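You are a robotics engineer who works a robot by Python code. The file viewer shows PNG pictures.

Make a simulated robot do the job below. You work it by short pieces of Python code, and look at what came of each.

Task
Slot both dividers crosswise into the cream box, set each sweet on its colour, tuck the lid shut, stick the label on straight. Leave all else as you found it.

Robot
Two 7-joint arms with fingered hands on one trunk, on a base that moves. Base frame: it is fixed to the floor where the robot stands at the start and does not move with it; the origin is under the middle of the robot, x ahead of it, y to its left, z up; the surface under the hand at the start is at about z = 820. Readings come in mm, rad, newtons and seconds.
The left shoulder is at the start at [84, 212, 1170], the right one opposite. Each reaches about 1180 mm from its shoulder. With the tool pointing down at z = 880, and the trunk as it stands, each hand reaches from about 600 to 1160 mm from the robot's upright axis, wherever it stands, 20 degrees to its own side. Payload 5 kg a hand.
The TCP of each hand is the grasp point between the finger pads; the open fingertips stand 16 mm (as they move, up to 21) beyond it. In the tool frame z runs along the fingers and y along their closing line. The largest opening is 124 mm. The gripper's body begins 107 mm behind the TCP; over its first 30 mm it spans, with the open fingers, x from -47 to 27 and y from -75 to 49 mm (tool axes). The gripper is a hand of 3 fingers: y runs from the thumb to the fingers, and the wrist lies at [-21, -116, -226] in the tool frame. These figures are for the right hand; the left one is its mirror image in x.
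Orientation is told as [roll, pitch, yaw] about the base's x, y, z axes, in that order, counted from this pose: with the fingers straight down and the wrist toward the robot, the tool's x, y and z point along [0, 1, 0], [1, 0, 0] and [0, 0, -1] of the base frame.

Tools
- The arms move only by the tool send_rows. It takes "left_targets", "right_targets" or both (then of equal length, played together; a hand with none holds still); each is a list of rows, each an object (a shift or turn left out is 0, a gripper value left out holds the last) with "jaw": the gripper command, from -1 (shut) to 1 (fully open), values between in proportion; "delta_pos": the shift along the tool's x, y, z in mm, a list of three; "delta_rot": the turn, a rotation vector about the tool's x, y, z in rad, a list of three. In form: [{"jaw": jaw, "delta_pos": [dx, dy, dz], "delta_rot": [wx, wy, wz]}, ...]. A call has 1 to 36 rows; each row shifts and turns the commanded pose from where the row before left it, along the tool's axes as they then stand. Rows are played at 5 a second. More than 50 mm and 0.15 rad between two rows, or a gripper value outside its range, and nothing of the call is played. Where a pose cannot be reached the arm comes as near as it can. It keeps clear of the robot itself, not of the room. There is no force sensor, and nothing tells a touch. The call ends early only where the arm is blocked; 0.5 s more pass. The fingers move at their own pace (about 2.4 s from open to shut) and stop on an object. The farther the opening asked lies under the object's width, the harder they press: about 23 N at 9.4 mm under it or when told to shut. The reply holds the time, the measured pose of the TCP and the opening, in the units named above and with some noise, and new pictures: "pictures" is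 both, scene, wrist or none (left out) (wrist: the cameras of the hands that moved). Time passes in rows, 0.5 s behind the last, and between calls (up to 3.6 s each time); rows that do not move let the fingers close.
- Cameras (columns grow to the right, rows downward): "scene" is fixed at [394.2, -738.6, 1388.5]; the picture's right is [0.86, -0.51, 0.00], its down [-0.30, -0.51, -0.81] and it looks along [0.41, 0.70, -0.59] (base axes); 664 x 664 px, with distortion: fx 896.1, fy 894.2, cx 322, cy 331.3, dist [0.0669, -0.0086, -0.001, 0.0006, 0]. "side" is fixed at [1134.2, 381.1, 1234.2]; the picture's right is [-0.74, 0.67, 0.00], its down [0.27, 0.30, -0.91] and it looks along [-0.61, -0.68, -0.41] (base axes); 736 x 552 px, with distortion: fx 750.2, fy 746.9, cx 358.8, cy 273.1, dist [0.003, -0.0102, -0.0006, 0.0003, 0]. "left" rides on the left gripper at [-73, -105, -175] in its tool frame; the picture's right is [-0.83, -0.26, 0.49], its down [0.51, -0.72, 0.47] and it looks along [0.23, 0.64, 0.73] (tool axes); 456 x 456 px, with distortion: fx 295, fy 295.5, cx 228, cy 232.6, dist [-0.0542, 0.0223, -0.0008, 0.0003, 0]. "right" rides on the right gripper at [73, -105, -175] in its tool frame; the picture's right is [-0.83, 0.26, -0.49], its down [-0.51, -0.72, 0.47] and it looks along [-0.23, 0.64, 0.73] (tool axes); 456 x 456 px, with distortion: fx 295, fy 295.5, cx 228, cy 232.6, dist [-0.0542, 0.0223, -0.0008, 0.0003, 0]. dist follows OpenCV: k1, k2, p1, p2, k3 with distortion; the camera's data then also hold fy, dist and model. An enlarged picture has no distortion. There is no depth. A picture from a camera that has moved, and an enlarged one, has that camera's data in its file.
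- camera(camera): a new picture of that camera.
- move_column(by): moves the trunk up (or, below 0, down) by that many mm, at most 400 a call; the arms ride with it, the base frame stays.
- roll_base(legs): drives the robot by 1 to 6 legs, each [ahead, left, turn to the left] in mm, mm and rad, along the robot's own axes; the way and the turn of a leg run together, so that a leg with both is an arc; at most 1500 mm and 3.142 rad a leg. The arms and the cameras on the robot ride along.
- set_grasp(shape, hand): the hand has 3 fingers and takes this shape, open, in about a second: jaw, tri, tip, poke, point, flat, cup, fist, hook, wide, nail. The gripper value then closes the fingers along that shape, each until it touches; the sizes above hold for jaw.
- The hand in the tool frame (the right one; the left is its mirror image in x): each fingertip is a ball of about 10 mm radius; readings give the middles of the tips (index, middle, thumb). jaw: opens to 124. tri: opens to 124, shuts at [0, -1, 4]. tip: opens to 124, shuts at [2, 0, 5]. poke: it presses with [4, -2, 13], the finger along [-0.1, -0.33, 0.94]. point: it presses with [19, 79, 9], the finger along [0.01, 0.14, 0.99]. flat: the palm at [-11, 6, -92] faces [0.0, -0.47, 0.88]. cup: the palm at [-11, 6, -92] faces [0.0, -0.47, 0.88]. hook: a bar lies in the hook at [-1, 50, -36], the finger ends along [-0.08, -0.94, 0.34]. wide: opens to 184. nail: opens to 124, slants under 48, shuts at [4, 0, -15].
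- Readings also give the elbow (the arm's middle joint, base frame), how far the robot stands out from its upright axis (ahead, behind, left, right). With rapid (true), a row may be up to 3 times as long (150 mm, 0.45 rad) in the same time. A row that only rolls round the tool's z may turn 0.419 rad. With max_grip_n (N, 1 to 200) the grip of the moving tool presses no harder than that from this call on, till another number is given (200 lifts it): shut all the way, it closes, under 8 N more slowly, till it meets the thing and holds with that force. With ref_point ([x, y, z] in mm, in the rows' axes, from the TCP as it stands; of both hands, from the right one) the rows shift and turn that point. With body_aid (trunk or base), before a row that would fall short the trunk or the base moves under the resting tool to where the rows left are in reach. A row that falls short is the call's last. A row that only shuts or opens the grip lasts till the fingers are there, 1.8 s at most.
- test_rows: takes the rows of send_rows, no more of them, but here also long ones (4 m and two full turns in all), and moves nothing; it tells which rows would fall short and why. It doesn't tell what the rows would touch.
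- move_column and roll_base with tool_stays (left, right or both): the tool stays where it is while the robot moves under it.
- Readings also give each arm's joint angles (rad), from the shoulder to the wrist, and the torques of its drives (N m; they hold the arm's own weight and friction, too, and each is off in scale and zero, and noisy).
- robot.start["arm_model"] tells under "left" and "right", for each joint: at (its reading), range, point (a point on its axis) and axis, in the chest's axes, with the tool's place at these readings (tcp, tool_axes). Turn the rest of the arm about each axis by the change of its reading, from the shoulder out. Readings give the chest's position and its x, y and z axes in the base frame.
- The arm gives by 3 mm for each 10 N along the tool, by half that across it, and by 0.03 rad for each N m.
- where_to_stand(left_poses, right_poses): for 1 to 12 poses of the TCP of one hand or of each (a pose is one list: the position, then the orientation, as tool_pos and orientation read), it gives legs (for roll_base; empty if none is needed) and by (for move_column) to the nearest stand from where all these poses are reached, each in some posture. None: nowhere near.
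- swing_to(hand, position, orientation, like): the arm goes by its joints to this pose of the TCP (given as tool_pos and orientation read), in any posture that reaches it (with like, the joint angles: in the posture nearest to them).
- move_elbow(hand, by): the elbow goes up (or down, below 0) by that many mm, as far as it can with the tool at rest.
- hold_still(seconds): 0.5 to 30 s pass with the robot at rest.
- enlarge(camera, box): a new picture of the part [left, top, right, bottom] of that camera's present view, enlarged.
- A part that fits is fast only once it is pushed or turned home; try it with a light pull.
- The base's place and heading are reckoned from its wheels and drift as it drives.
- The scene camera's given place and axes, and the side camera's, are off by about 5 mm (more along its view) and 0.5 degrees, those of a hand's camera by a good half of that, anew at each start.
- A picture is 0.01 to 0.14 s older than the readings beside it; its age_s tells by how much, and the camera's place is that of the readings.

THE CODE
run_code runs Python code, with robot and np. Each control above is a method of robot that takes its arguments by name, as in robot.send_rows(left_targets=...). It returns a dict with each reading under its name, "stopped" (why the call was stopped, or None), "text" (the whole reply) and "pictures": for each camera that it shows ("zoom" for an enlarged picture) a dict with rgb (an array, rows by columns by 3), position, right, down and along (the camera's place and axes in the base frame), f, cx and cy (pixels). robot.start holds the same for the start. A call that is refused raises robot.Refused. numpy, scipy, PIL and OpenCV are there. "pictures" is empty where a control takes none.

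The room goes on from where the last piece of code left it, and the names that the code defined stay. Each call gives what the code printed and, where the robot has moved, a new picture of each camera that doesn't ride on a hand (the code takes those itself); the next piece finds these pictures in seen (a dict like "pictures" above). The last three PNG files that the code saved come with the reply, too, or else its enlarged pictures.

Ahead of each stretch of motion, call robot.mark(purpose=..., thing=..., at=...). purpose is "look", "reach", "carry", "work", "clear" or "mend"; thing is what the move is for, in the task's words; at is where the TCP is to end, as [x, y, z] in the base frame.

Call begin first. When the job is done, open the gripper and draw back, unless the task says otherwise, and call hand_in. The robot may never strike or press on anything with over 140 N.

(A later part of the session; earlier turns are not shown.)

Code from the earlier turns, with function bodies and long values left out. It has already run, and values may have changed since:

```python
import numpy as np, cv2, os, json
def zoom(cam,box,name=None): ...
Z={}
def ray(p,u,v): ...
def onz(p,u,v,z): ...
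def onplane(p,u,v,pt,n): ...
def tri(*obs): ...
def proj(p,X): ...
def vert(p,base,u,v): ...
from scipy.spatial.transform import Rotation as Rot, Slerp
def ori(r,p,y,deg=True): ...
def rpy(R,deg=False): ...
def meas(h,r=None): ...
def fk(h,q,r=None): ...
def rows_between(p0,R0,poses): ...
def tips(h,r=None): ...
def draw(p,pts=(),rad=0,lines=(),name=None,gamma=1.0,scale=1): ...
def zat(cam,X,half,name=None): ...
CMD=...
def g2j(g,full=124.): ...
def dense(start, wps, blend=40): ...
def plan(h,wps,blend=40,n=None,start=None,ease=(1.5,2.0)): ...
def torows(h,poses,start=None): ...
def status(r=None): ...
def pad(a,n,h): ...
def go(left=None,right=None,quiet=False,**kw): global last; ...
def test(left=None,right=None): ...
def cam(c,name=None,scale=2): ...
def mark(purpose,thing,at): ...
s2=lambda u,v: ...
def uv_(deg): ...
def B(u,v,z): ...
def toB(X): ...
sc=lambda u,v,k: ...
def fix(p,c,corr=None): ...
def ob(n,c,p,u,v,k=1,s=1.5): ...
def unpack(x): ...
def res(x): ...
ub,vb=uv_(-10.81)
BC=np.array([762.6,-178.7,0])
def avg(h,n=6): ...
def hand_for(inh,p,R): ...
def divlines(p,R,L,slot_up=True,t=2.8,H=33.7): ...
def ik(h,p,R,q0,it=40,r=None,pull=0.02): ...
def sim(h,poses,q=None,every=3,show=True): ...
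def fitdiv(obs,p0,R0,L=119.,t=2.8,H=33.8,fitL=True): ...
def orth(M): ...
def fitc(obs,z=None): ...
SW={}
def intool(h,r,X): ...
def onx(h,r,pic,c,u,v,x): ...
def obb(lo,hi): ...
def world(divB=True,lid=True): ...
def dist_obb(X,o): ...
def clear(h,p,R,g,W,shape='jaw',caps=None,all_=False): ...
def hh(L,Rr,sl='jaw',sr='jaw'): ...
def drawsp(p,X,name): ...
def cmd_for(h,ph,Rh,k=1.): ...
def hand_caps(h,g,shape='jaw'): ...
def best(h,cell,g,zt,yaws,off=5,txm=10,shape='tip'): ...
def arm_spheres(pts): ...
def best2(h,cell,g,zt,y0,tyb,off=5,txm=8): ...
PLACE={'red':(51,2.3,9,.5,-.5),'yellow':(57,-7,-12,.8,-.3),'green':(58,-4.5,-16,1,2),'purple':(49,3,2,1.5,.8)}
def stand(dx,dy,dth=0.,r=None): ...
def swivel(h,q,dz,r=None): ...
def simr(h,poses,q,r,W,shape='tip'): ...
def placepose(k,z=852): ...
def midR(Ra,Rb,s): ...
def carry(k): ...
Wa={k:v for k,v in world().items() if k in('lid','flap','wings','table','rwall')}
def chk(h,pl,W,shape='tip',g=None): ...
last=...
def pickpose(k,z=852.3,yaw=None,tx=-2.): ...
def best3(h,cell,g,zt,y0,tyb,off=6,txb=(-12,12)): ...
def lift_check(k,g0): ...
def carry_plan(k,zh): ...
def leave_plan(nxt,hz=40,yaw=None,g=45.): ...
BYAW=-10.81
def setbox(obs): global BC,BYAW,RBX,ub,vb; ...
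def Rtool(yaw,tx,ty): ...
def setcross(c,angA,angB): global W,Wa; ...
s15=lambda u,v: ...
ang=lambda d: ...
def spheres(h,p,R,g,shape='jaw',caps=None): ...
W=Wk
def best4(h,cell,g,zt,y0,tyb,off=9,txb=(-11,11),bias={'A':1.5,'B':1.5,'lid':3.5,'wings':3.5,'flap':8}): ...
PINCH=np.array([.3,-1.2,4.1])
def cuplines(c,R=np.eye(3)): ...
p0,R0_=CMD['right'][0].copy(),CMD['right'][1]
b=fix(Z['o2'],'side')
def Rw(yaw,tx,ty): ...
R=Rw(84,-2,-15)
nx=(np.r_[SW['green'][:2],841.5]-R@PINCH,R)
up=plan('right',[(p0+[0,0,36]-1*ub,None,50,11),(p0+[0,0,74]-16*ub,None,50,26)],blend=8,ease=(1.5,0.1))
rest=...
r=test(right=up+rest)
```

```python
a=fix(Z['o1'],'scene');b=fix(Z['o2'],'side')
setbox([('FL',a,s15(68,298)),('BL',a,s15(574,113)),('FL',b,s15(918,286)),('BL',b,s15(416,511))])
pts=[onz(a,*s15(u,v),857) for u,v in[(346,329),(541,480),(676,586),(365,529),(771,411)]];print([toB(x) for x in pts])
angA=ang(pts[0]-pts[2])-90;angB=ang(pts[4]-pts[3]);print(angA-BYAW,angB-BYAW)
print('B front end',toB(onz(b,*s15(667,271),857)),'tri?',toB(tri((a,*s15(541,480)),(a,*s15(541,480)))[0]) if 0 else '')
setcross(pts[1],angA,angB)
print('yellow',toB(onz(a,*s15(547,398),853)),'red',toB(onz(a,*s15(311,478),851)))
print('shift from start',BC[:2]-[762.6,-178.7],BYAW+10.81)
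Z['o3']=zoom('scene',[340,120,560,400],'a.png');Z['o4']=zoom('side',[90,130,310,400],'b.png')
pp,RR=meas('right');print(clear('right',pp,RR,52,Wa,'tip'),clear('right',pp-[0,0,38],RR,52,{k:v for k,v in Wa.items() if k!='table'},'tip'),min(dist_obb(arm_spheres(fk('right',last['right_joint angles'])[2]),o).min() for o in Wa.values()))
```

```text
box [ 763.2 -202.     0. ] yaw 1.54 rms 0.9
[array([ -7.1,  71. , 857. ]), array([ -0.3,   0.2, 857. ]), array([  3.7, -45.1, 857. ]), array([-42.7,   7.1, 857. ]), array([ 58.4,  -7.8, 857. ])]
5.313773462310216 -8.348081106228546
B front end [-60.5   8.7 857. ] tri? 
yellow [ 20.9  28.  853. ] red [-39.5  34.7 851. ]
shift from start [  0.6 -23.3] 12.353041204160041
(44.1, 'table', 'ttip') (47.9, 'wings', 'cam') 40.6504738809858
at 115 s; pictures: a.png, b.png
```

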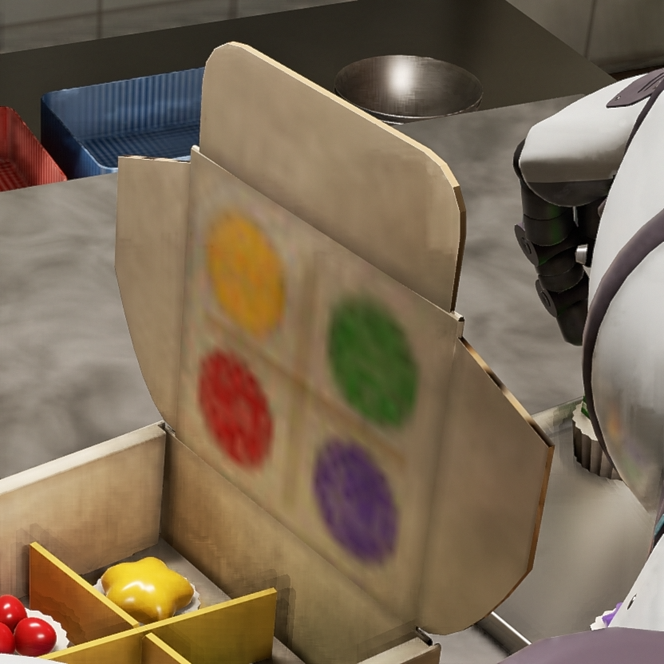

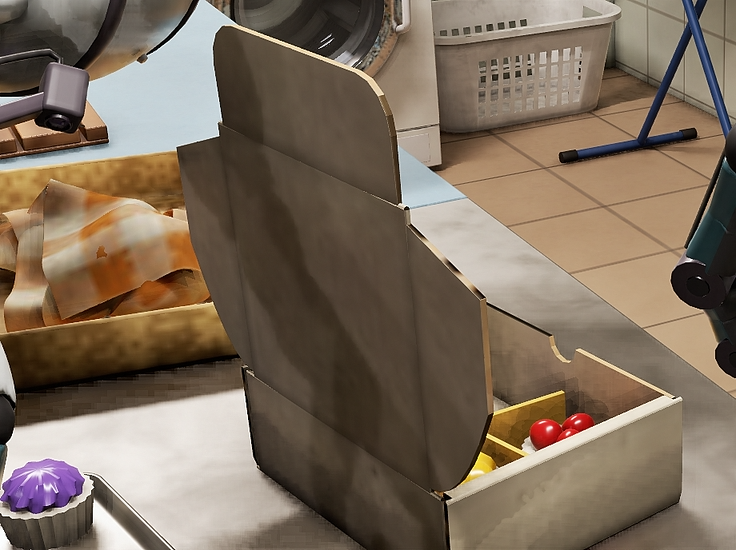

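```python
a3=fix(Z['o3'],'scene');b3=fix(Z['o4'],'side')
for n,u1,u2 in[('lidTL',(195,147),(407,207)),('lidTR',(461,316),(220,123)),('wL',(119,156),(487,298)),('wR',(554,446),(177,147))]:
    X,e=tri((a3,*u1),(b3,*u2));print(n,toB(X),e)
for zt in(855,859,863):
    for g in(39,44):
        x,c=best4('right','green',g,zt,[55,75],(-22,-4),bias={'rwall':1.5,'back':1.5,'lid':2.5,'wings':2.5,'flap':8});print(zt,g,x,c[:5])
```

```text
lidTL [  71.2   76.4 1014.4] [0.2, 0.2]
lidTR [  72.7  -75.3 1014.5] [0.0, 0.0]
wL [ 69.7 125.9 989.9] [0.3, 0.3]
wR [  72.4 -125.5  990.2] [0.1, 0.1]
855 39 [ 53.6  -4.7 -22.    1.5  -0.7] [(-4.4, 'B', 'itip'), (-4.3, 'A', 'ttip'), (-2.9, 'rwall', 'tip'), (-1.1, 'lid', 'mpip'), (-1.1, 'wings', 'mpip')]
855 44 [ 53.7  -2.8 -22.    1.5  -1.5] [(-5.7, 'B', 'itip'), (-5.4, 'A', 'ttip'), (-4.1, 'rwall', 'tip'), (-2.3, 'lid', 'mpip'), (-2.3, 'wings', 'mpip')]
859 39 [ 62.3 -11.  -14.6   0.9   9. ] [(-2.7, 'B', 'itip'), (-0.2, 'A', 'ttip'), (-0.2, 'rwall', 'tip'), (2.2, 'lid', 'mpip'), (2.2, 'wings', 'mpip')]
859 44 [ 59.2 -11.  -22.    4.2   9. ] [(-1.5, 'B', 'itip'), (-0.2, 'A', 'ttip'), (0.4, 'rwall', 'tip'), (2.8, 'lid', 'mpip'), (2.8, 'wings', 'mpip')]
863 39 [ 57.8 -11.  -22.    1.9   9. ] [(0.8, 'B', 'itip'), (1.3, 'A', 'ttip'), (2.4, 'rwall', 'tip'), (4.4, 'lid', 'mpip'), (4.4, 'wings', 'mpip')]
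863 44 [ 59.2  -7.7 -22.    1.3   9. ] [(0.3, 'B', 'itip'), (0.8, 'A', 'ttip'), (1.8, 'rwall', 'tip'), (3.9, 'lid', 'mpip'), (3.9, 'wings', 'mpip')]
at 115 s; pictures: none, as the robot has not moved
```

```python
R=Rw(84.5,-2.5,-17);yh=R[:,1]*[1,1,0];p=np.r_[SW['green'][:2],841.6]-R@PINCH
pm,Rm=meas('right');ep=pm-CMD['right'][0];pc=p-ep*[.8,.5,.6];Rc=R
pl=plan('right',[(pc-2.5*yh+[0,0,14],Rc,52,14),(pc-3.5*yh+[0,0,6],None,52,8),(pc-7*yh,None,52,6)],blend=3,ease=(1,1.5))
Wn={k:v for k,v in Wa.items() if k!='table'};chk('right',pl,Wn)
mark('reach','green sweet',pl[-1][0])
go(right=pl+[(pl[-1][0],Rc,0.)]*2,quiet=True);g0=last['right_finger_gap'];print(g0,tips('right')[[0,2]],SW['green'])
Z['n5']=zoom('right',[160,220,310,370]);draw(Z['n5'],name='b.png',scale=1.5,gamma=.7)
PLACE['green']=(59.5,-10,-20,2.5,7.5)
if 35<g0<43 and lift_check('green',g0):
    p,R=CMD['right'][0],CMD['right'][1];p2,R2=placepose('green',886);p2=p2-1.5*ub
    pl=plan('right',[(np.r_[p[:2],922],R,0,25),(B(190,-195,945),midR(R,R2,.25),0,42),(B(20,-215,948),midR(R,R2,.8),0,40),(B(-12,-130,945),R2,0,36),(np.r_[p2[:2],936]-12*ub,R2,0,30),(p2,R2,0,16)],blend=[30,50,40,30,20])
    chk('right',pl,{**Wa,**W},g=40);r=test(right=pl)
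    ok=min(clear('right',x[0],x[1],40,{**Wa,**W},'tip')[0] for x in pl)>0
    if ok and 'every row is in reach' in r['text']:
        go(right=pl);print([toB(x) for x in tips('right')])
        Z['n3']=zoom('side',[150,260,390,450],'a.png')
        Z['n5']=zoom('right',[60,150,360,450]);draw(Z['n5'],name='c.png',scale=2,gamma=.7)
```

```text
hand [49, 47, 45, 45, 45] (44.8, 'wings', 'cam') arm (25, 'wings', 3) ik err 0.0 margin 0.96 elbow [ 628. -562. 1045.]
40.4 [[1045.8 -154.3  844. ]
 [1040.9 -213.7  843.5]] [1042.9 -175.7  843.6]
gap 40.4 [[1044.3 -153.9  864.7]
 [1039.4 -213.3  864.2]]
hand [39, 49, 49, 58, 70, 91, 76, 50, 40, 37, 29, 40, 39, 40, 43, 36, 28, 18, 12, 8, 5, 4] (4.2, 'lid', 'mpip') arm (39, 'wings', 0) ik err 0.0 margin 0.18 elbow [ 468. -730. 1054.]
22 rows: every row is in reach
right fingertips at the last pose, as now bent (base frame): [[808.0, -207.0, 890.0], [777.0, -241.0, 960.0], [783.0, -260.0, 883.0]]
left pos [730.8  46.9 975.8] rpy [-15.    0.  -64.8] err [-0.6  0.7 -1.4] [0. 0. 0.] gap 49.8 elbow [471.8, 444.9, 963.2] 
   q [1.335, 0.86, -0.499, 2.053, 1.662, -1.548, -0.103] tau [29.0, 12.99, 12.09, 1.81, 0.79, 1.64, -0.07] 
   tips [[-9.1, 34.3, 5.4], [16.5, 33.6, 5.3], [0.1, -35.4, 3.1]]
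right pos [ 794.5 -232.5  892.1] rpy [-20.1  -9.6  64.8] err [-1.7 -0.9  2. ] [0.3 0.1 0.3] gap 38.7 elbow [464.9, -731.9, 1055.0] 
   q [1.627, 1.052, -1.203, 2.253, 0.951, -0.862, 0.054] tau [19.19, 8.57, 16.35, 5.81, -0.25, 1.44, 0.13] 
   tips [[0.8, 28.1, 4.9], [-12.9, -3.3, -70.9], [0.6, -31.5, 3.9]]
t 123.8 chest [208.7, -121.6, 1181.1] base [136.8, -123.8, 0.005] stopped None
[array([ 44.2,  -6.3, 892. ]), array([ 12.9, -39.3, 961.6]), array([ 17.5, -58.8, 883. ])]
at 124 s; pictures: scene, side, b.png, a.png, c.png
```

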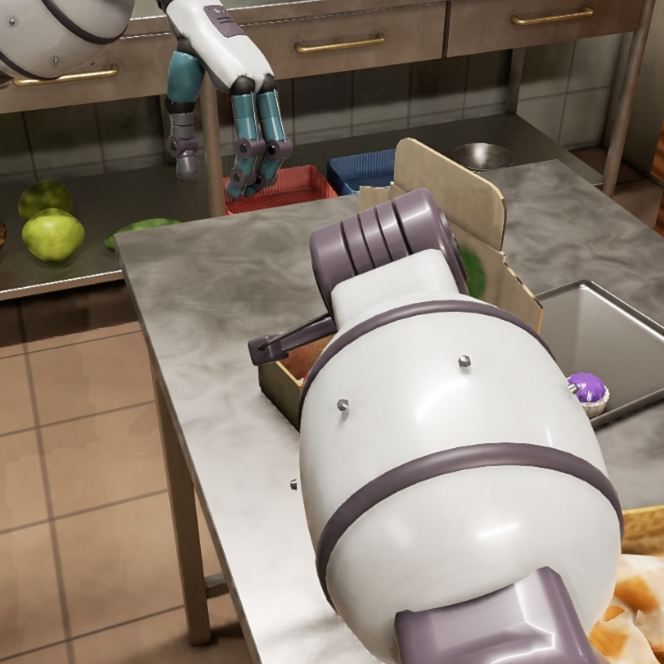

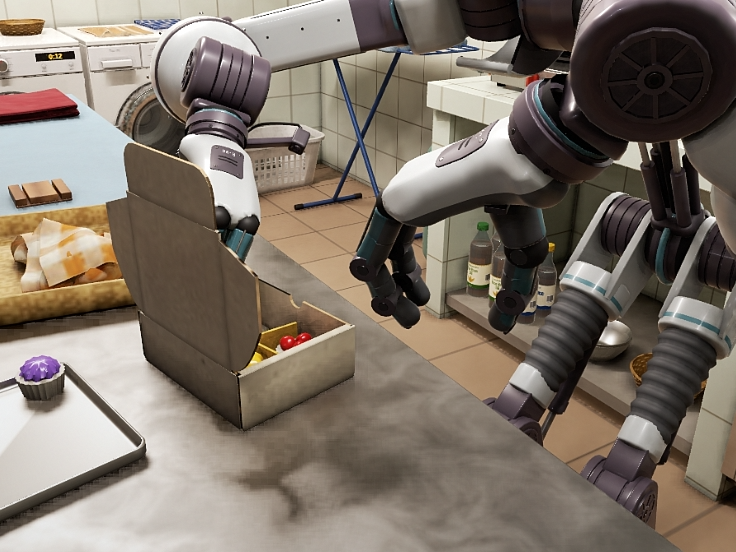

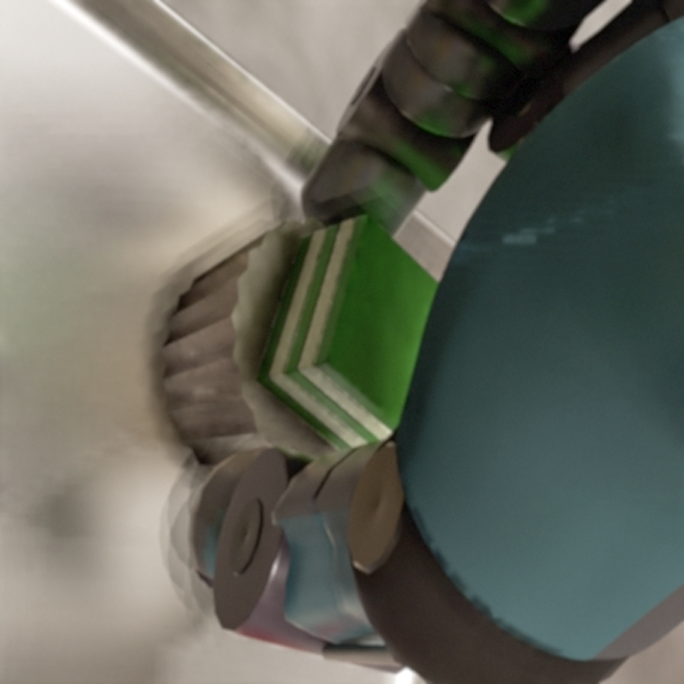

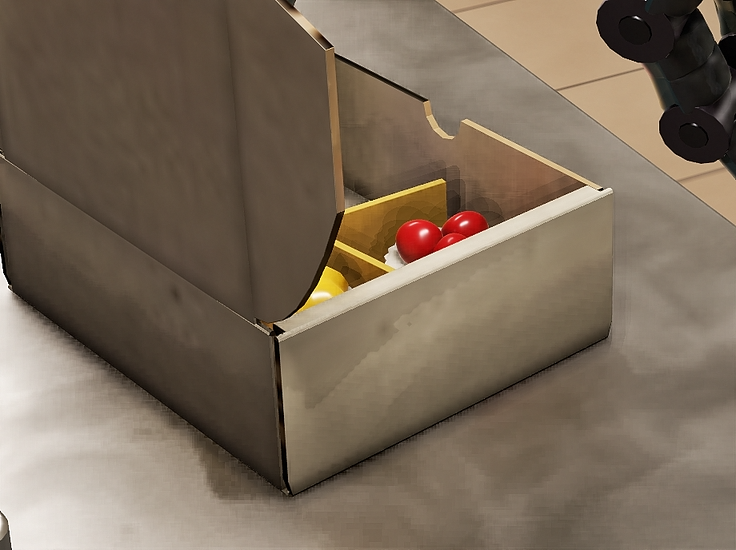

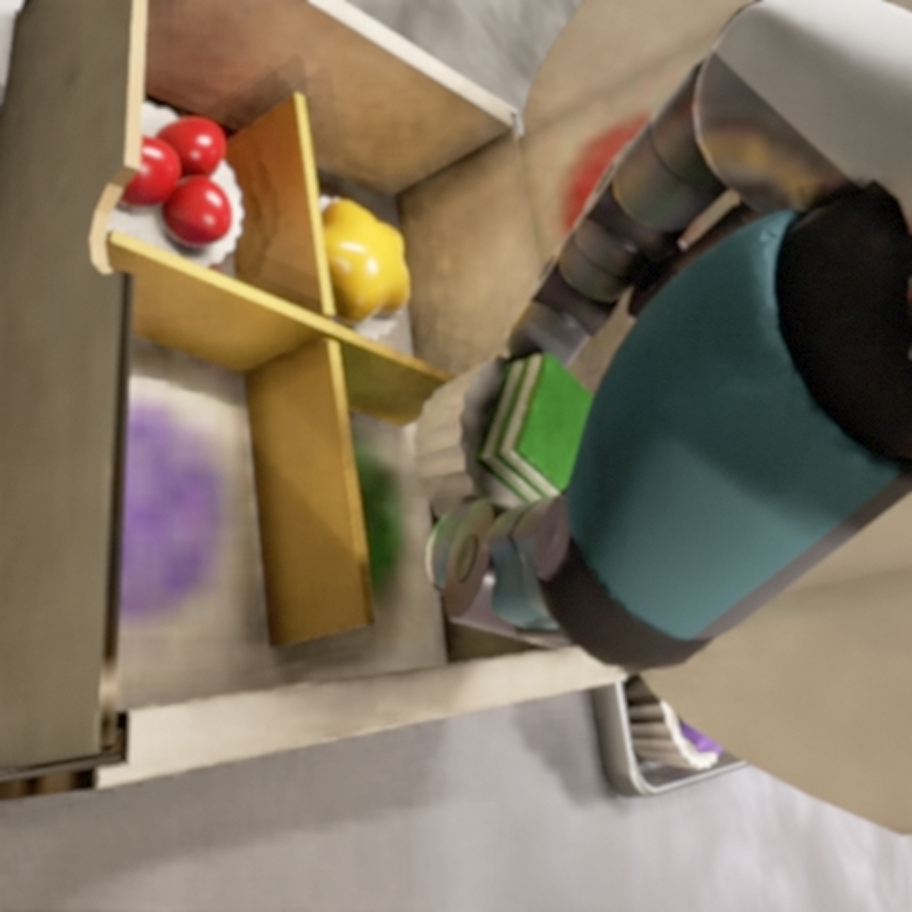

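```python
p0,R0_=CMD['right'][0].copy(),CMD['right'][1]
pm,Rm=meas('right');d=2.0*ub+1.0*vb+[0,0,-23.7]
print(clear('right',pm+d,Rm,39,W,'tip',all_=True)[:5],clear('right',pm+d,Rm,44,W,'tip',all_=True)[:5])
pc=p0+d
pl=plan('right',[(pc,None,0,9)],ease=(1,2))
mark('carry','green sweet',pc)
go(right=pl,quiet=True);print([toB(x) for x in tips('right')],last['right_finger_gap'])
Z['n5']=zoom('right',[60,150,360,450]);draw(Z['n5'],name='b.png',scale=2,gamma=.7)
mark('clear','green sweet',pc+[0,0,65])
go(right=[(pc,R0_,50.)],quiet=True);print([toB(x) for x in tips('right')],last['right_finger_gap'])
Z['n5']=zoom('right',[60,150,360,450]);draw(Z['n5'],name='c.png',scale=2,gamma=.7)
```

```text
[(0.3, 'rwall', 'tip'), (1.6, 'B', 'itip'), (2.3, 'A', 'ttip'), (4.0, 'lid', 'mpip'), (4.0, 'wings', 'mpip')] [(-1.1, 'rwall', 'tip'), (1.2, 'A', 'ttip'), (2.4, 'B', 'itip'), (4.0, 'lid', 'mpip'), (4.0, 'wings', 'mpip')]
[array([ 46.2,  -4.5, 866.8]), array([ 14.9, -37.5, 936.4]), array([ 19.6, -57.1, 857.8])] 38.9
[array([ 50. ,   0.4, 867.4]), array([ 15.6, -38.5, 931.1]), array([ 17.4, -60.4, 856.7])] 48.2
at 127 s; pictures: scene, side, b.png, c.png
```

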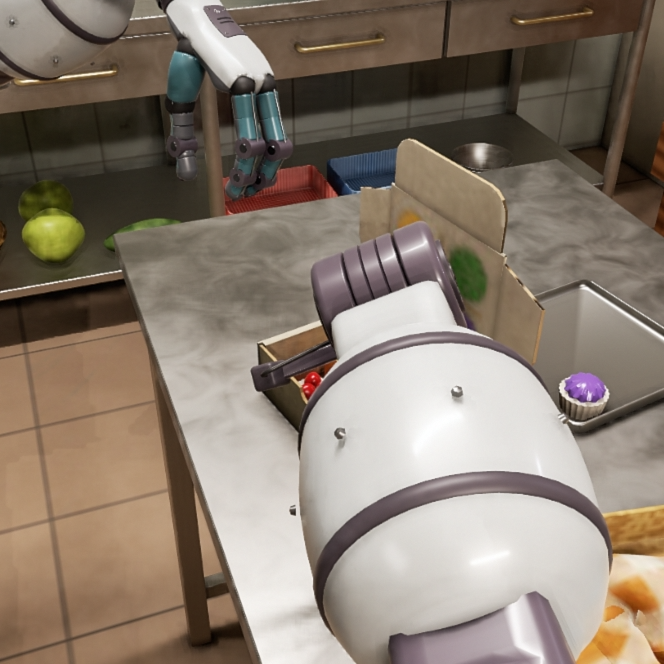

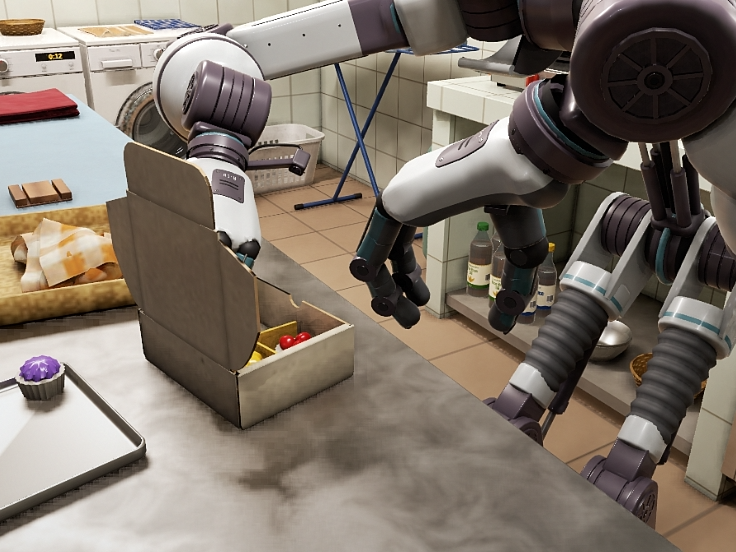

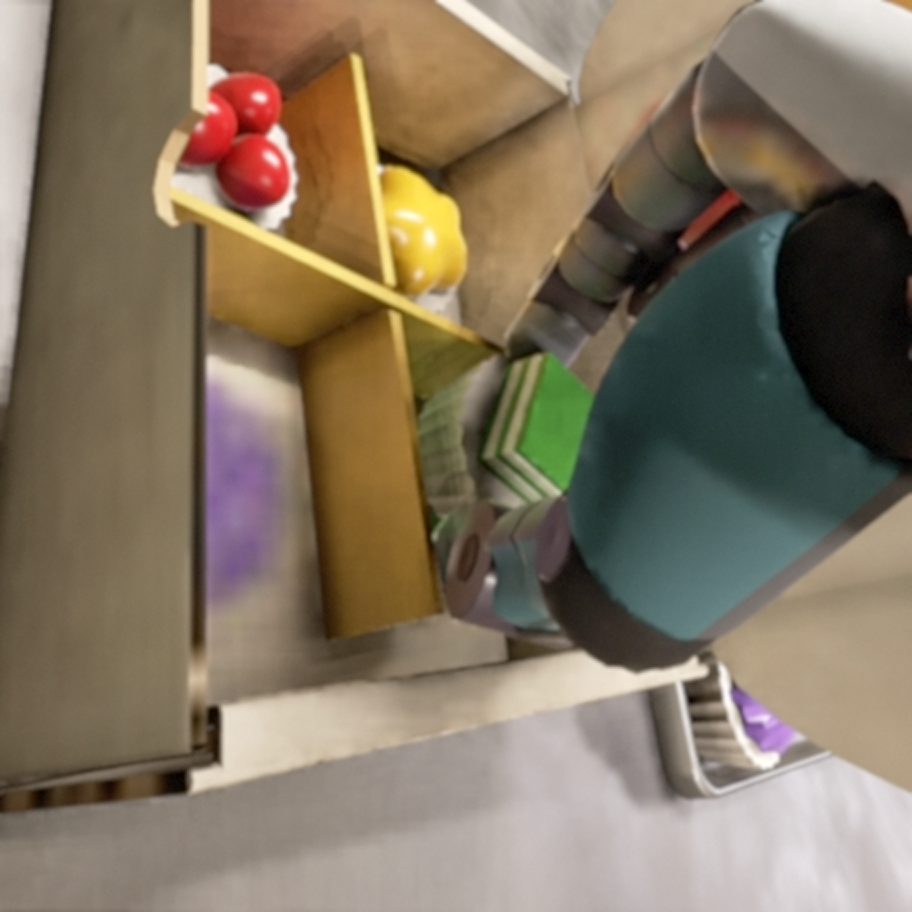

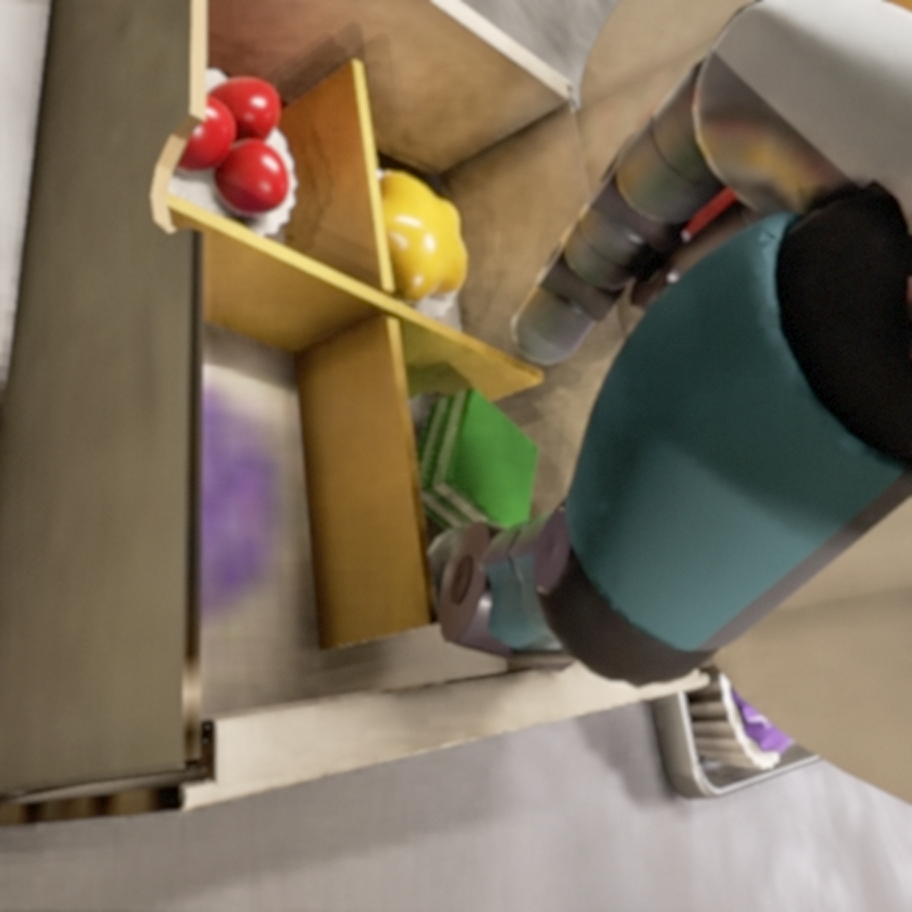

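```python
p0,R0_=CMD['right'][0].copy(),CMD['right'][1]
R=Rw(58,-2,0);yh=R[:,1]*[1,1,0];nx=(np.r_[SW['purple'][:2],841.5]-R@PINCH,R)
Wn={k:v for k,v in Wa.items() if k!='table'}
for yw in(50,58,66,75):
    R_=Rw(yw,-2,0);p_=np.r_[SW['purple'][:2],841.5]-R_@PINCH
    print(yw,[clear('right',p_+s*R_[:,1]*[1,1,0]+[0,0,z],R_,52,Wn,'tip') for s,z in((0,40),(0,5),(12,0))])
```

```text
50 [(46.4, 'wings', 'cam'), (16.5, 'wings', 'stalk'), (7.3, 'wings', 'cam')]
58 [(49.7, 'wings', 'cam'), (23.7, 'wings', 'cam'), (11.1, 'wings', 'cam')]
66 [(56.7, 'wings', 'cam'), (34.2, 'wings', 'cam'), (21.5, 'wings', 'cam')]
75 [(67.7, 'wings', 'cam'), (48.9, 'wings', 'cam'), (36.4, 'wings', 'cam')]
at 127 s; pictures: none, as the robot has not moved
```

```python
R=Rw(67,-2,1);yh=R[:,1]*[1,1,0];nx=(np.r_[SW['purple'][:2],841.5]-R@PINCH,R)
up=plan('right',[(p0+[0,0,12]+1.0*vb,None,43,7),(p0+[0,0,32]-1*ub+1.0*vb,None,43,14),(p0+[0,0,66]-16*ub,None,45,26)],blend=5,ease=(1.5,0.1))
rest=plan('right',[(B(-12,-130,945),None,50,40),(B(20,-215,945),midR(R0_,R,.5),50,42),(B(150,-195,935),R,50,42),(nx[0]+[0,0,60]+[8,-15,0],R,50,36),(nx[0]+[0,0,32],None,50,20)],blend=[30,40,40,15],start=list(up[-1]),ease=(.8,2))
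chk('right',up+rest,{**Wa,**W});r=test(right=up+rest)
if min(clear('right',*x,{**Wa,**W},'tip')[0] for x in rest)>12 and 'every row is in reach' in r['text']:
    go(right=up,quiet=True)
    mark('reach','purple sweet',nx[0])
    go(right=rest)
    Z['o1']=zoom('scene',[250,285,510,515]);draw(Z['o1'],name='a.png',scale=1.5)
    Z['o2']=zoom('side',[130,260,370,450]);draw(Z['o2'],name='b.png',scale=1.5)
    Hn=cam('right');draw(fix(Hn,'right'),[SW['purple']],23,name='c.png',scale=2)
```

```text
hand [-1, 2, 2, 3, 9, 18, 25, 36, 44, 34, 37, 29, 32, 30, 43, 68, 59, 47, 42] (-1.2, 'rwall', 'tip') arm (103, 'wings', 18) ik err 0.0 margin 0.18 elbow [ 551. -671. 1065.]
19 rows: every row is in reach
right fingertips at the last pose, as now bent (base frame): [[952.0, -266.0, 875.0], [949.0, -309.0, 943.0], [924.0, -330.0, 873.0]]
left pos [730.7  46.9 975.8] rpy [-15.    0.  -64.8] err [-0.7  0.7 -1.4] [0. 0. 0.] gap 49.8 elbow [473.0, 440.1, 963.3] 
   q [1.337, 0.86, -0.499, 2.053, 1.663, -1.55, -0.101] tau [28.69, 13.86, 12.42, 2.23, 0.78, 1.65, -0.13] 
   tips [[-9.1, 34.3, 5.4], [16.5, 33.6, 5.3], [0.1, -35.4, 3.1]]
right pos [ 938.3 -298.5  877.6] rpy [ 0.6 -2.3 67.2] err [-2.  -0.9 -0. ] [ 0.1 -0.5  0.2] gap 48.9 elbow [546.9, -672.7, 1061.3] 
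   q [1.775, 0.857, -1.206, 1.587, 1.7, -1.073, -0.564] tau [27.59, 6.2, 18.36, 5.0, 0.94, 1.04, 0.13] 
   tips [[-0.3, 33.8, 4.7], [-13.0, -5.5, -55.7], [0.0, -36.0, 3.6]]
t 131.3 chest [206.2, -120.8, 1182.2] base [136.8, -123.8, 0.005] stopped None
at 131 s; pictures: scene, side, a.png, b.png, c.png
```

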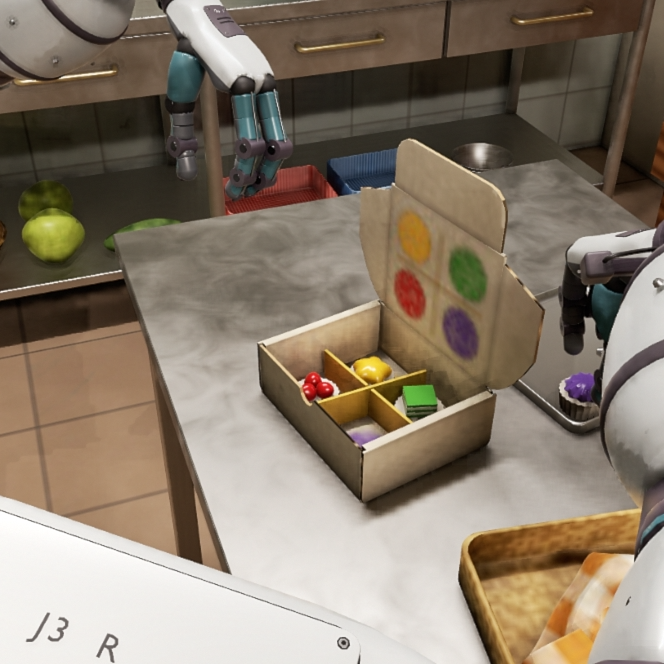

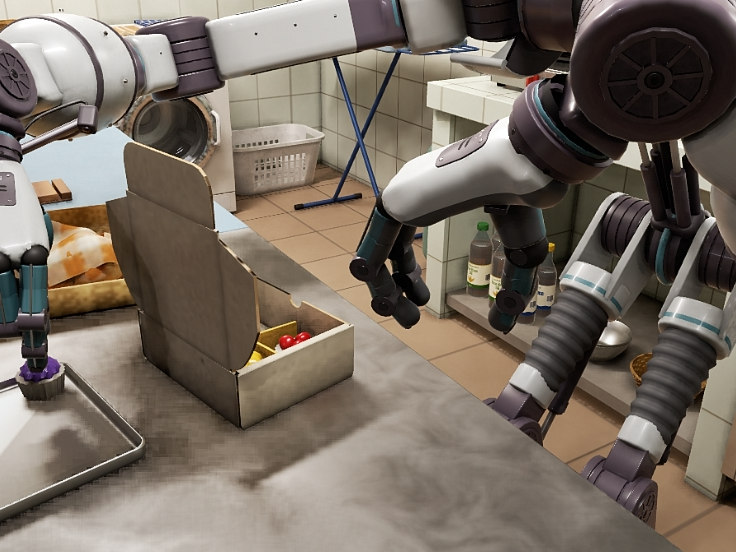

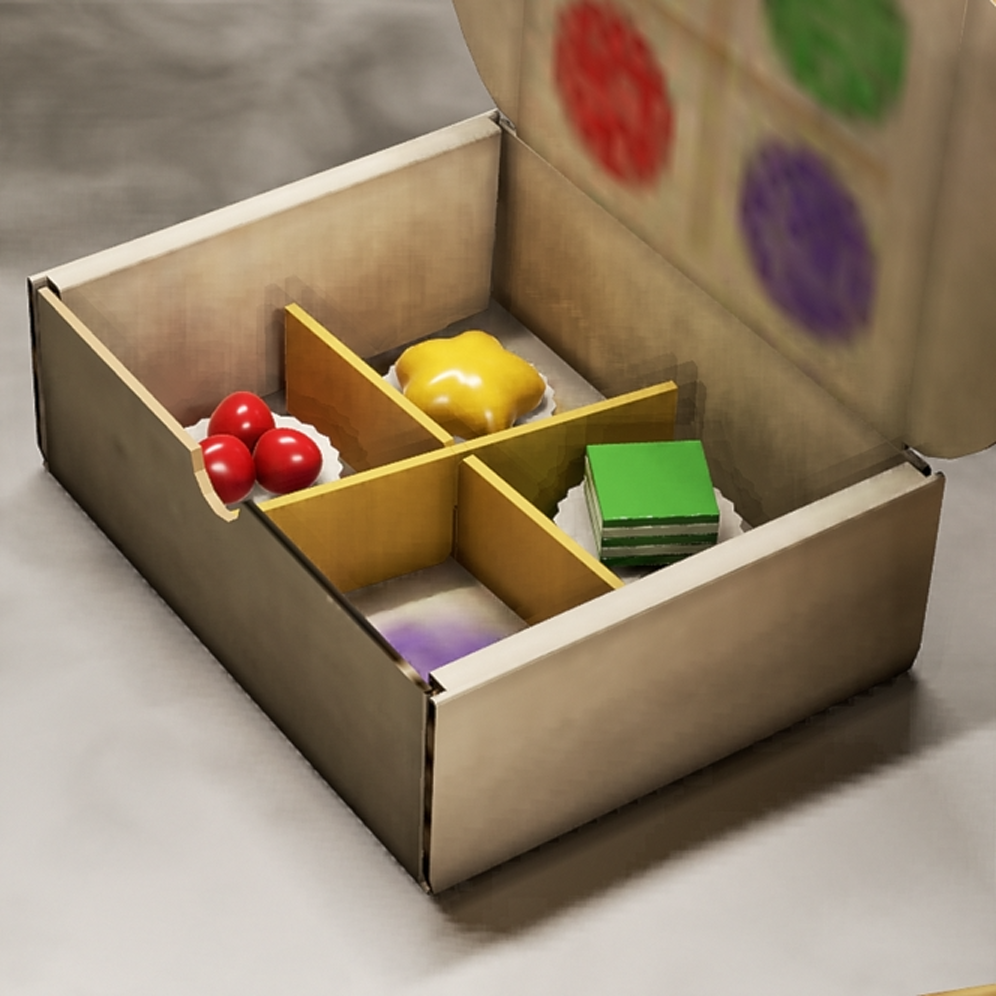

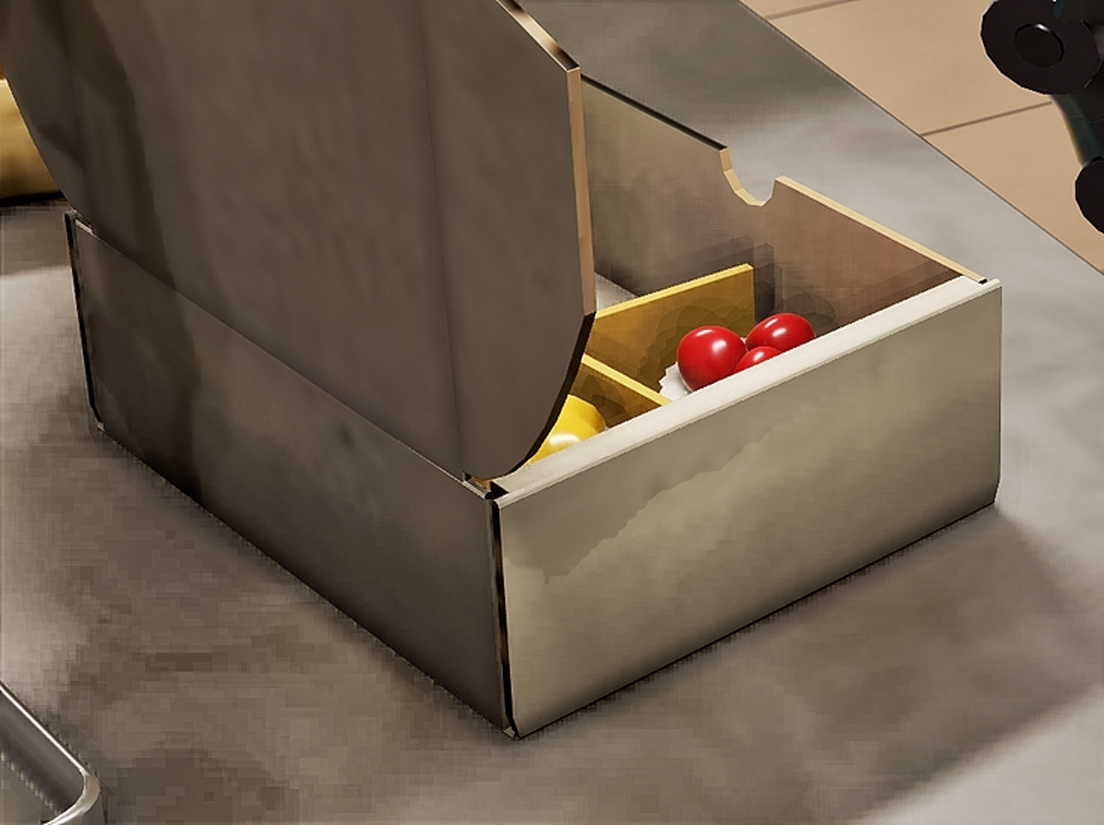

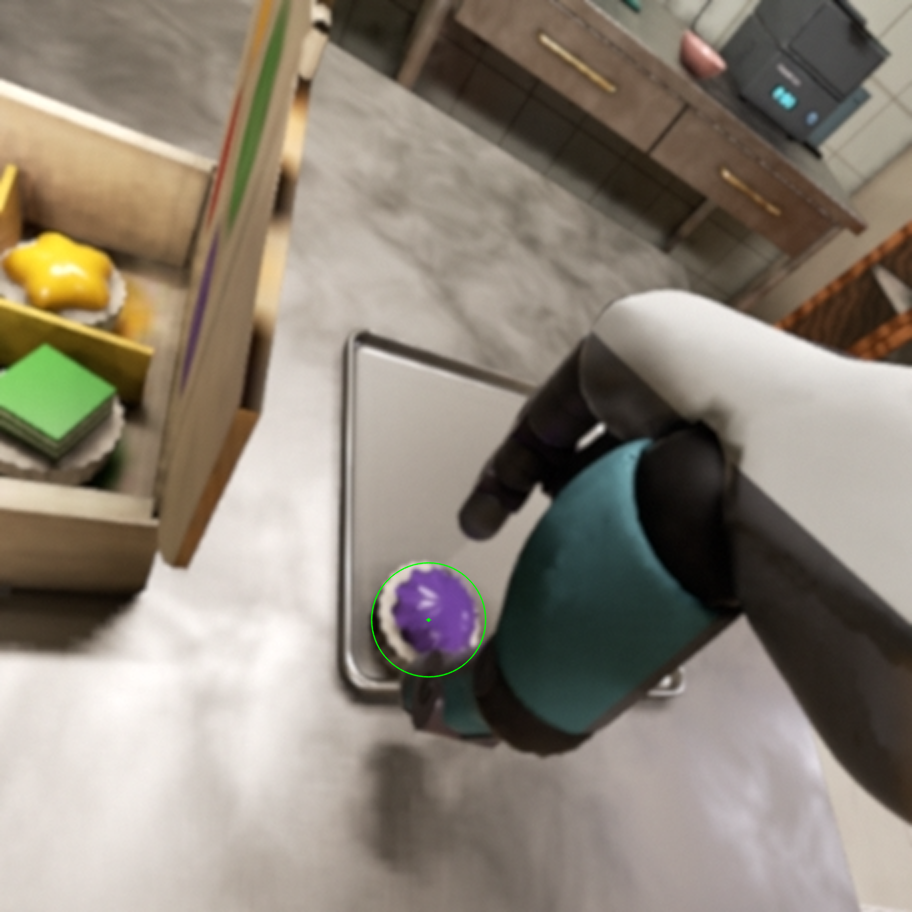

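```python
a=fix(Z['o1'],'scene');b=fix(Z['o2'],'side')
setbox([('FL',a,s15(28,279)),('BL',a,s15(497,108)),('BR',a,s15(946,474)),('FR',a,s15(434,703)),('FL',b,s15(1001,282)),('BL',b,s15(498,506)),('BR',b,s15(66,215))])
pts=[onz(a,*s15(u,v),857) for u,v in[(290,306),(462,449),(617,585),(262,507),(675,384)]];print([toB(x) for x in pts])
angA=ang(pts[0]-pts[2])-90;angB=ang(pts[4]-pts[3]);print(angA-BYAW,angB-BYAW)
setcross(pts[1],angA,angB)
print('yellow',toB(onz(a,*s15(469,374),853)),'red',toB(onz(a,*s15(252,450),851)),'green',toB(onz(a,*s15(652,479),857.5)))
for zt in(850,854,858):
    x,c=best4('right','purple',44,zt,[50,70],(-10,12),bias={'rwall':1,'front':1,'lid':3,'flap':8});print(zt,x,c[:5])
```

```text
box [ 762.7 -204.1    0. ] yaw 1.39 rms 0.9
[array([ -5.4,  71.1, 857. ]), array([ -0.9,   0.3, 857. ]), array([  1.2, -59.3, 857. ]), array([-53.2,   7.9, 857. ]), array([ 58. ,  -7.2, 857. ])]
2.9236809415233855 -7.727617995736192
yellow [ 20.2  27.6 853. ] red [-40.3  33.4 851. ] green [ 30.6 -33.8 857.5]
850 [49.2  1.4  0.8 -0.2  3. ] [(-2.5, 'front', 'tmid'), (-2.2, 'B', 'itip'), (-1.8, 'A', 'itip'), (-1.5, 'rwall', 'tip'), (42.8, 'lid', 'palm2')]
854 [48.7  1.1  0.1  0.2  3.5] [(-2.5, 'front', 'tip'), (-2.0, 'A', 'itip'), (-1.2, 'B', 'itip'), (-0.8, 'rwall', 'tip'), (43.4, 'lid', 'mprox')]
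858 [56.5 11.  -4.8  1.4 -1.7] [(-0.4, 'B', 'itip'), (0.3, 'rwall', 'tip'), (0.4, 'A', 'itip'), (0.9, 'front', 'tip'), (41.6, 'lid', 'palm2')]
at 131 s; pictures: none, as the robot has not moved
```

```python
R=Rw(67,-1,-2);yh=R[:,1]*[1,1,0];p=np.r_[SW['purple'][:2],842.0]-R@PINCH
pm,Rm=meas('right');ep=pm-CMD['right'][0];pc=p-ep*[.8,.6,0]-[0,0,.6];Rc=R
pl=plan('right',[(pc+[0,0,16],Rc,52,14),(pc+1*yh+[0,0,7.5],None,52,8),(pc+9*yh+[0,0,5.5],None,52,6),(pc+15.5*yh,None,52,6)],blend=2,ease=(1,1.5))
chk('right',pl,Wn)
mark('reach','purple sweet',pl[-1][0])
go(right=pl,quiet=True);print(tips('right')[[0,2]],last['right_finger_gap'])
Z['n5']=zoom('right',[160,220,310,370]);draw(Z['n5'],name='a.png',scale=1.5,gamma=.7)
go(right=[(pl[-1][0],Rc,0.)]*2,quiet=True);g0=last['right_finger_gap'];print(g0,tips('right')[[0,2]],SW['purple'])
Z['n5']=zoom('right',[160,220,310,370]);draw(Z['n5'],name='b.png',scale=1.5,gamma=.7)
PLACE['purple']=(56.5,10.5,-4,1.6,-1.2)
if 35<g0<43 and lift_check('purple',g0):
    p,R=CMD['right'][0],CMD['right'][1];p2,R2=placepose('purple',886)
    pl=plan('right',[(np.r_[p[:2],918]+[4,-6,0],R,0,25),(B(150,-195,940),midR(R,R2,.2),0,42),(B(15,-210,942),midR(R,R2,.6),0,40),(B(-28,-120,938),R2,0,36),(np.r_[p2[:2],930],R2,0,30),(p2,R2,0,16)],blend=[30,45,40,30,20])
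    chk('right',pl,{**Wa,**W},g=40);r=test(right=pl)
    ok=min(clear('right',x[0],x[1],40,{**Wa,**W},'tip')[0] for x in pl)>0
    if ok and 'every row is in reach' in r['text']:
        go(right=pl);print([toB(x) for x in tips('right')])
        Z['n5']=zoom('right',[60,150,360,450]);draw(Z['n5'],name='c.png',scale=2,gamma=.7)
```

```text
hand [47, 36, 31, 26, 21, 17, 15] (15.0, 'wings', 'cam') arm (72, 'wings', 6) ik err 0.0 margin 0.92 elbow [ 556. -659. 1055.]
[[ 960.6 -252.5  843.8]
 [ 931.9 -318.4  845. ]] 53.5
38.4 [[ 953.8 -261.1  843.8]
 [ 932.  -316.2  843.8]] [ 939.5 -298.5  843.6]
gap 39.4 [[ 955.5 -258.2  861.4]
 [ 933.5 -315.2  862. ]]
hand [34, 55, 67, 67, 42, 38, 26, 28, 26, 27, 38, 36, 40, 35, 21, 12, 9] (9.3, 'rwall', 'ttip') arm (88, 'wings', 0) ik err 0.0 margin 0.3 elbow [ 514. -707. 1089.]
17 rows: every row is in reach
right fingertips at the last pose, as now bent (base frame): [[745.0, -223.0, 881.0], [743.0, -241.0, 957.0], [714.0, -274.0, 894.0]]
left pos [730.7  46.8 975.8] rpy [-15.    0.  -64.8] err [-0.7  0.6 -1.4] [0. 0. 0.] gap 49.8 elbow [473.1, 441.9, 965.7] 
   q [1.337, 0.86, -0.499, 2.053, 1.663, -1.548, -0.101] tau [28.83, 14.49, 12.14, 2.12, 0.72, 1.62, -0.08] 
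   tips [[-9.1, 34.3, 5.4], [16.5, 33.6, 5.3], [0.1, -35.4, 3.1]]
right pos [ 732.2 -245.1  890.6] rpy [-3.7 10.2 57.4] err [-2.1 -1.7  0.8] [0.4 0.1 0.1] gap 38.8 elbow [511.9, -709.8, 1083.0] 
   q [1.806, 0.977, -1.29, 2.22, 1.279, -1.241, 0.204] tau [21.3, 4.63, 16.35, 3.59, -0.04, 0.94, 0.06] 
   tips [[1.6, 23.8, 5.7], [-11.7, -3.4, -67.6], [-0.6, -35.7, 2.7]]
t 140.4 chest [206.1, -122.3, 1180.9] base [136.8, -123.8, 0.005] stopped None
[array([-19.9, -21. , 880.7]), array([-20.5, -37.1, 958.3]), array([-50.7, -70.2, 894.3])]
at 140 s; pictures: scene, side, a.png, b.png, c.png
```

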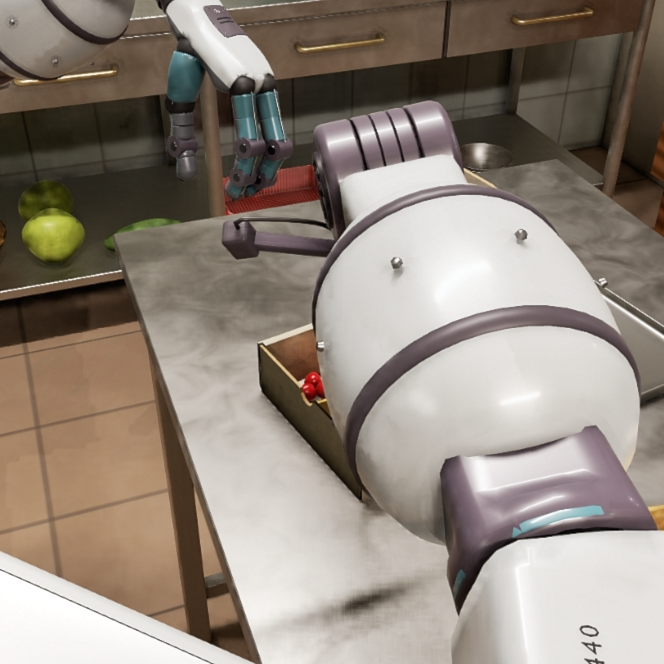

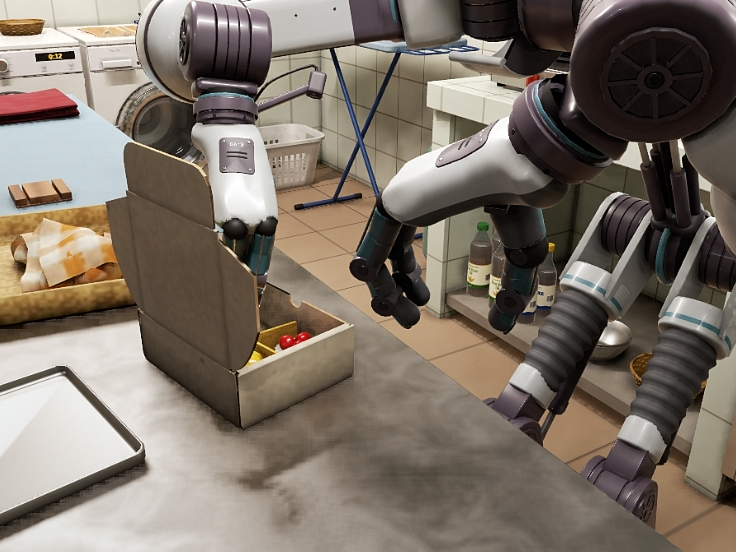

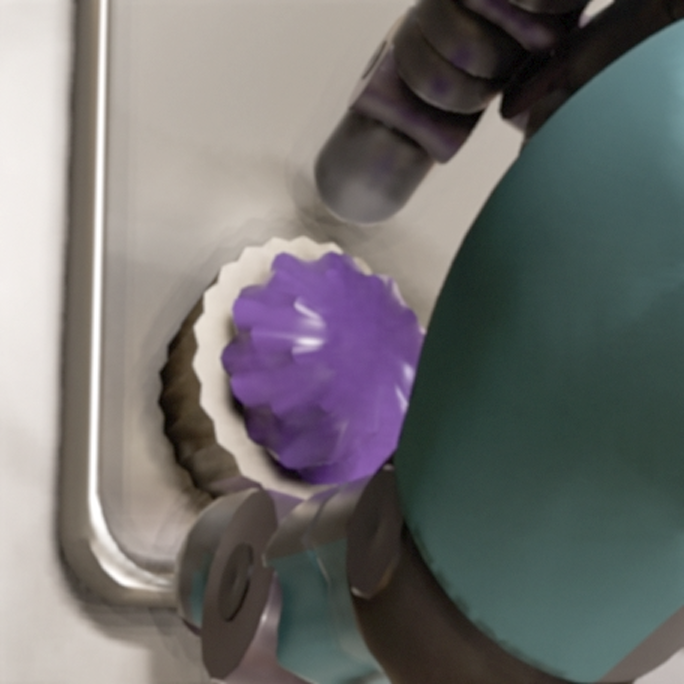

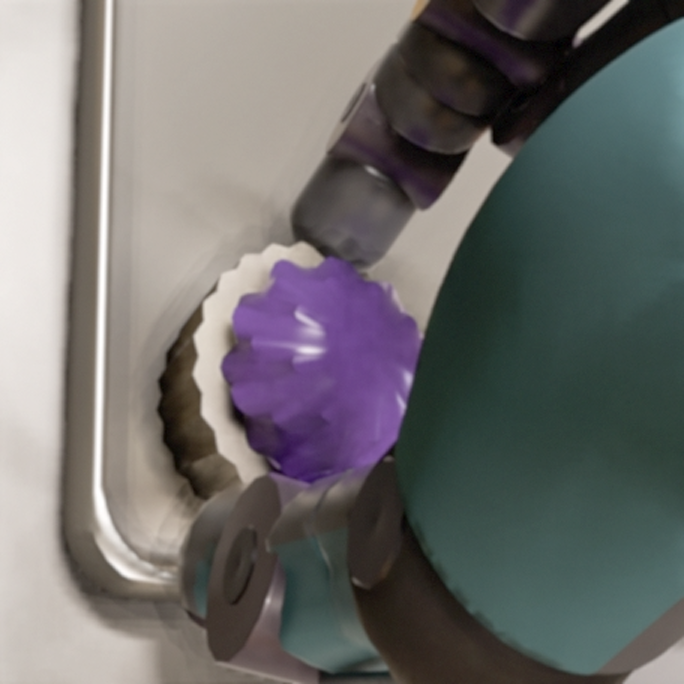

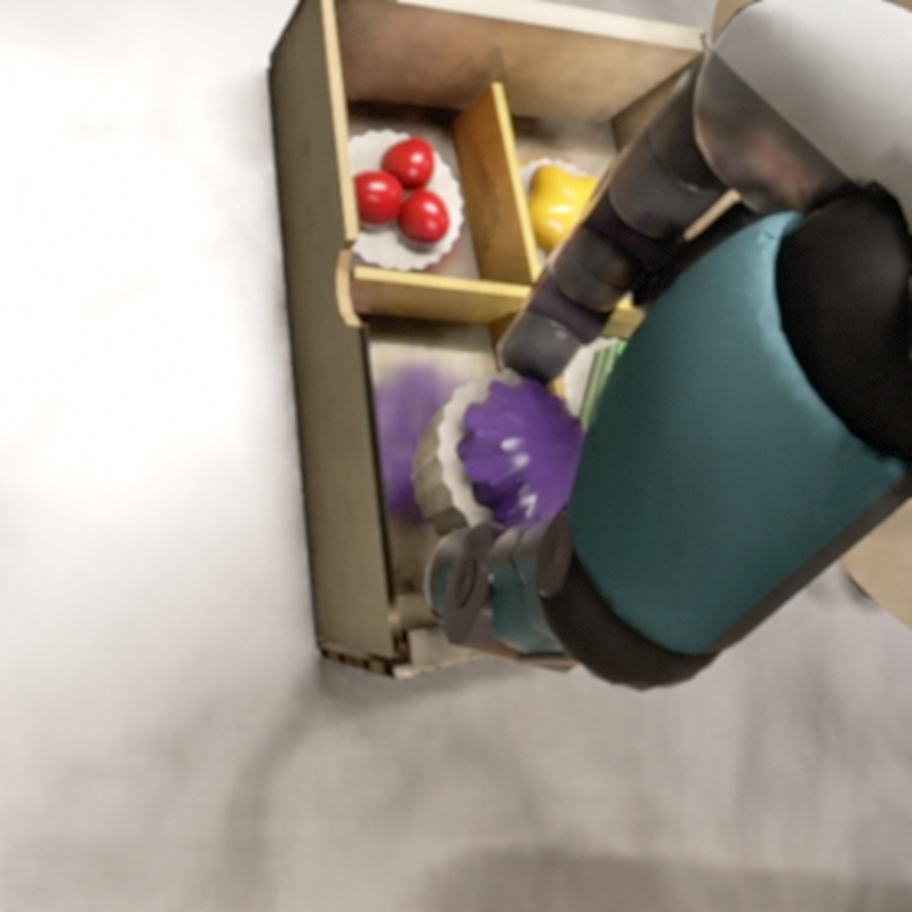

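```python
p,R=placepose('purple',857.5);yh=R[:,1]*[1,1,0];pc,Rc=cmd_for('right',p,R,.9)
print([clear('right',p+4.2*yh,R,51,W,'tip',all_=True)[:6]])
pl=plan('right',[(pc+4.5*yh+[0,0,20],Rc,0,8),(pc+4.5*yh,None,0,8)],blend=4,ease=(1,2))
mark('carry','purple sweet',pl[-1][0])
go(right=pl,quiet=True);print([toB(x) for x in tips('right')],last['right_finger_gap'])
Z['n5']=zoom('right',[60,150,360,450]);draw(Z['n5'],name='b.png',scale=2,gamma=.7)
mark('clear','purple sweet',pc+[0,0,45])
go(right=[(pc+3*yh,Rc,50.),(pc+1.5*yh,Rc,50.)],quiet=True);print([toB(x) for x in tips('right')],last['right_finger_gap'])
Z['n5']=zoom('right',[60,150,360,450]);draw(Z['n5'],name='c.png',scale=2,gamma=.7)
```

```text
[[(-5.8, 'B', 'itip'), (-4.2, 'A', 'itip'), (0.6, 'rwall', 'tip'), (2.5, 'front', 'tip'), (38.5, 'lid', 'palm2'), (38.5, 'wings', 'palm2')]]
[array([-13.6, -13.6, 851.3]), array([-14.9, -29.4, 929. ]), array([-44.5, -62.7, 864.8])] 38.8
[array([-14.3, -14.2, 851. ]), array([-17.4, -31.5, 929. ]), array([-49. , -67.1, 863.7])] 41.6
at 143 s; pictures: scene, side, b.png, c.png
```

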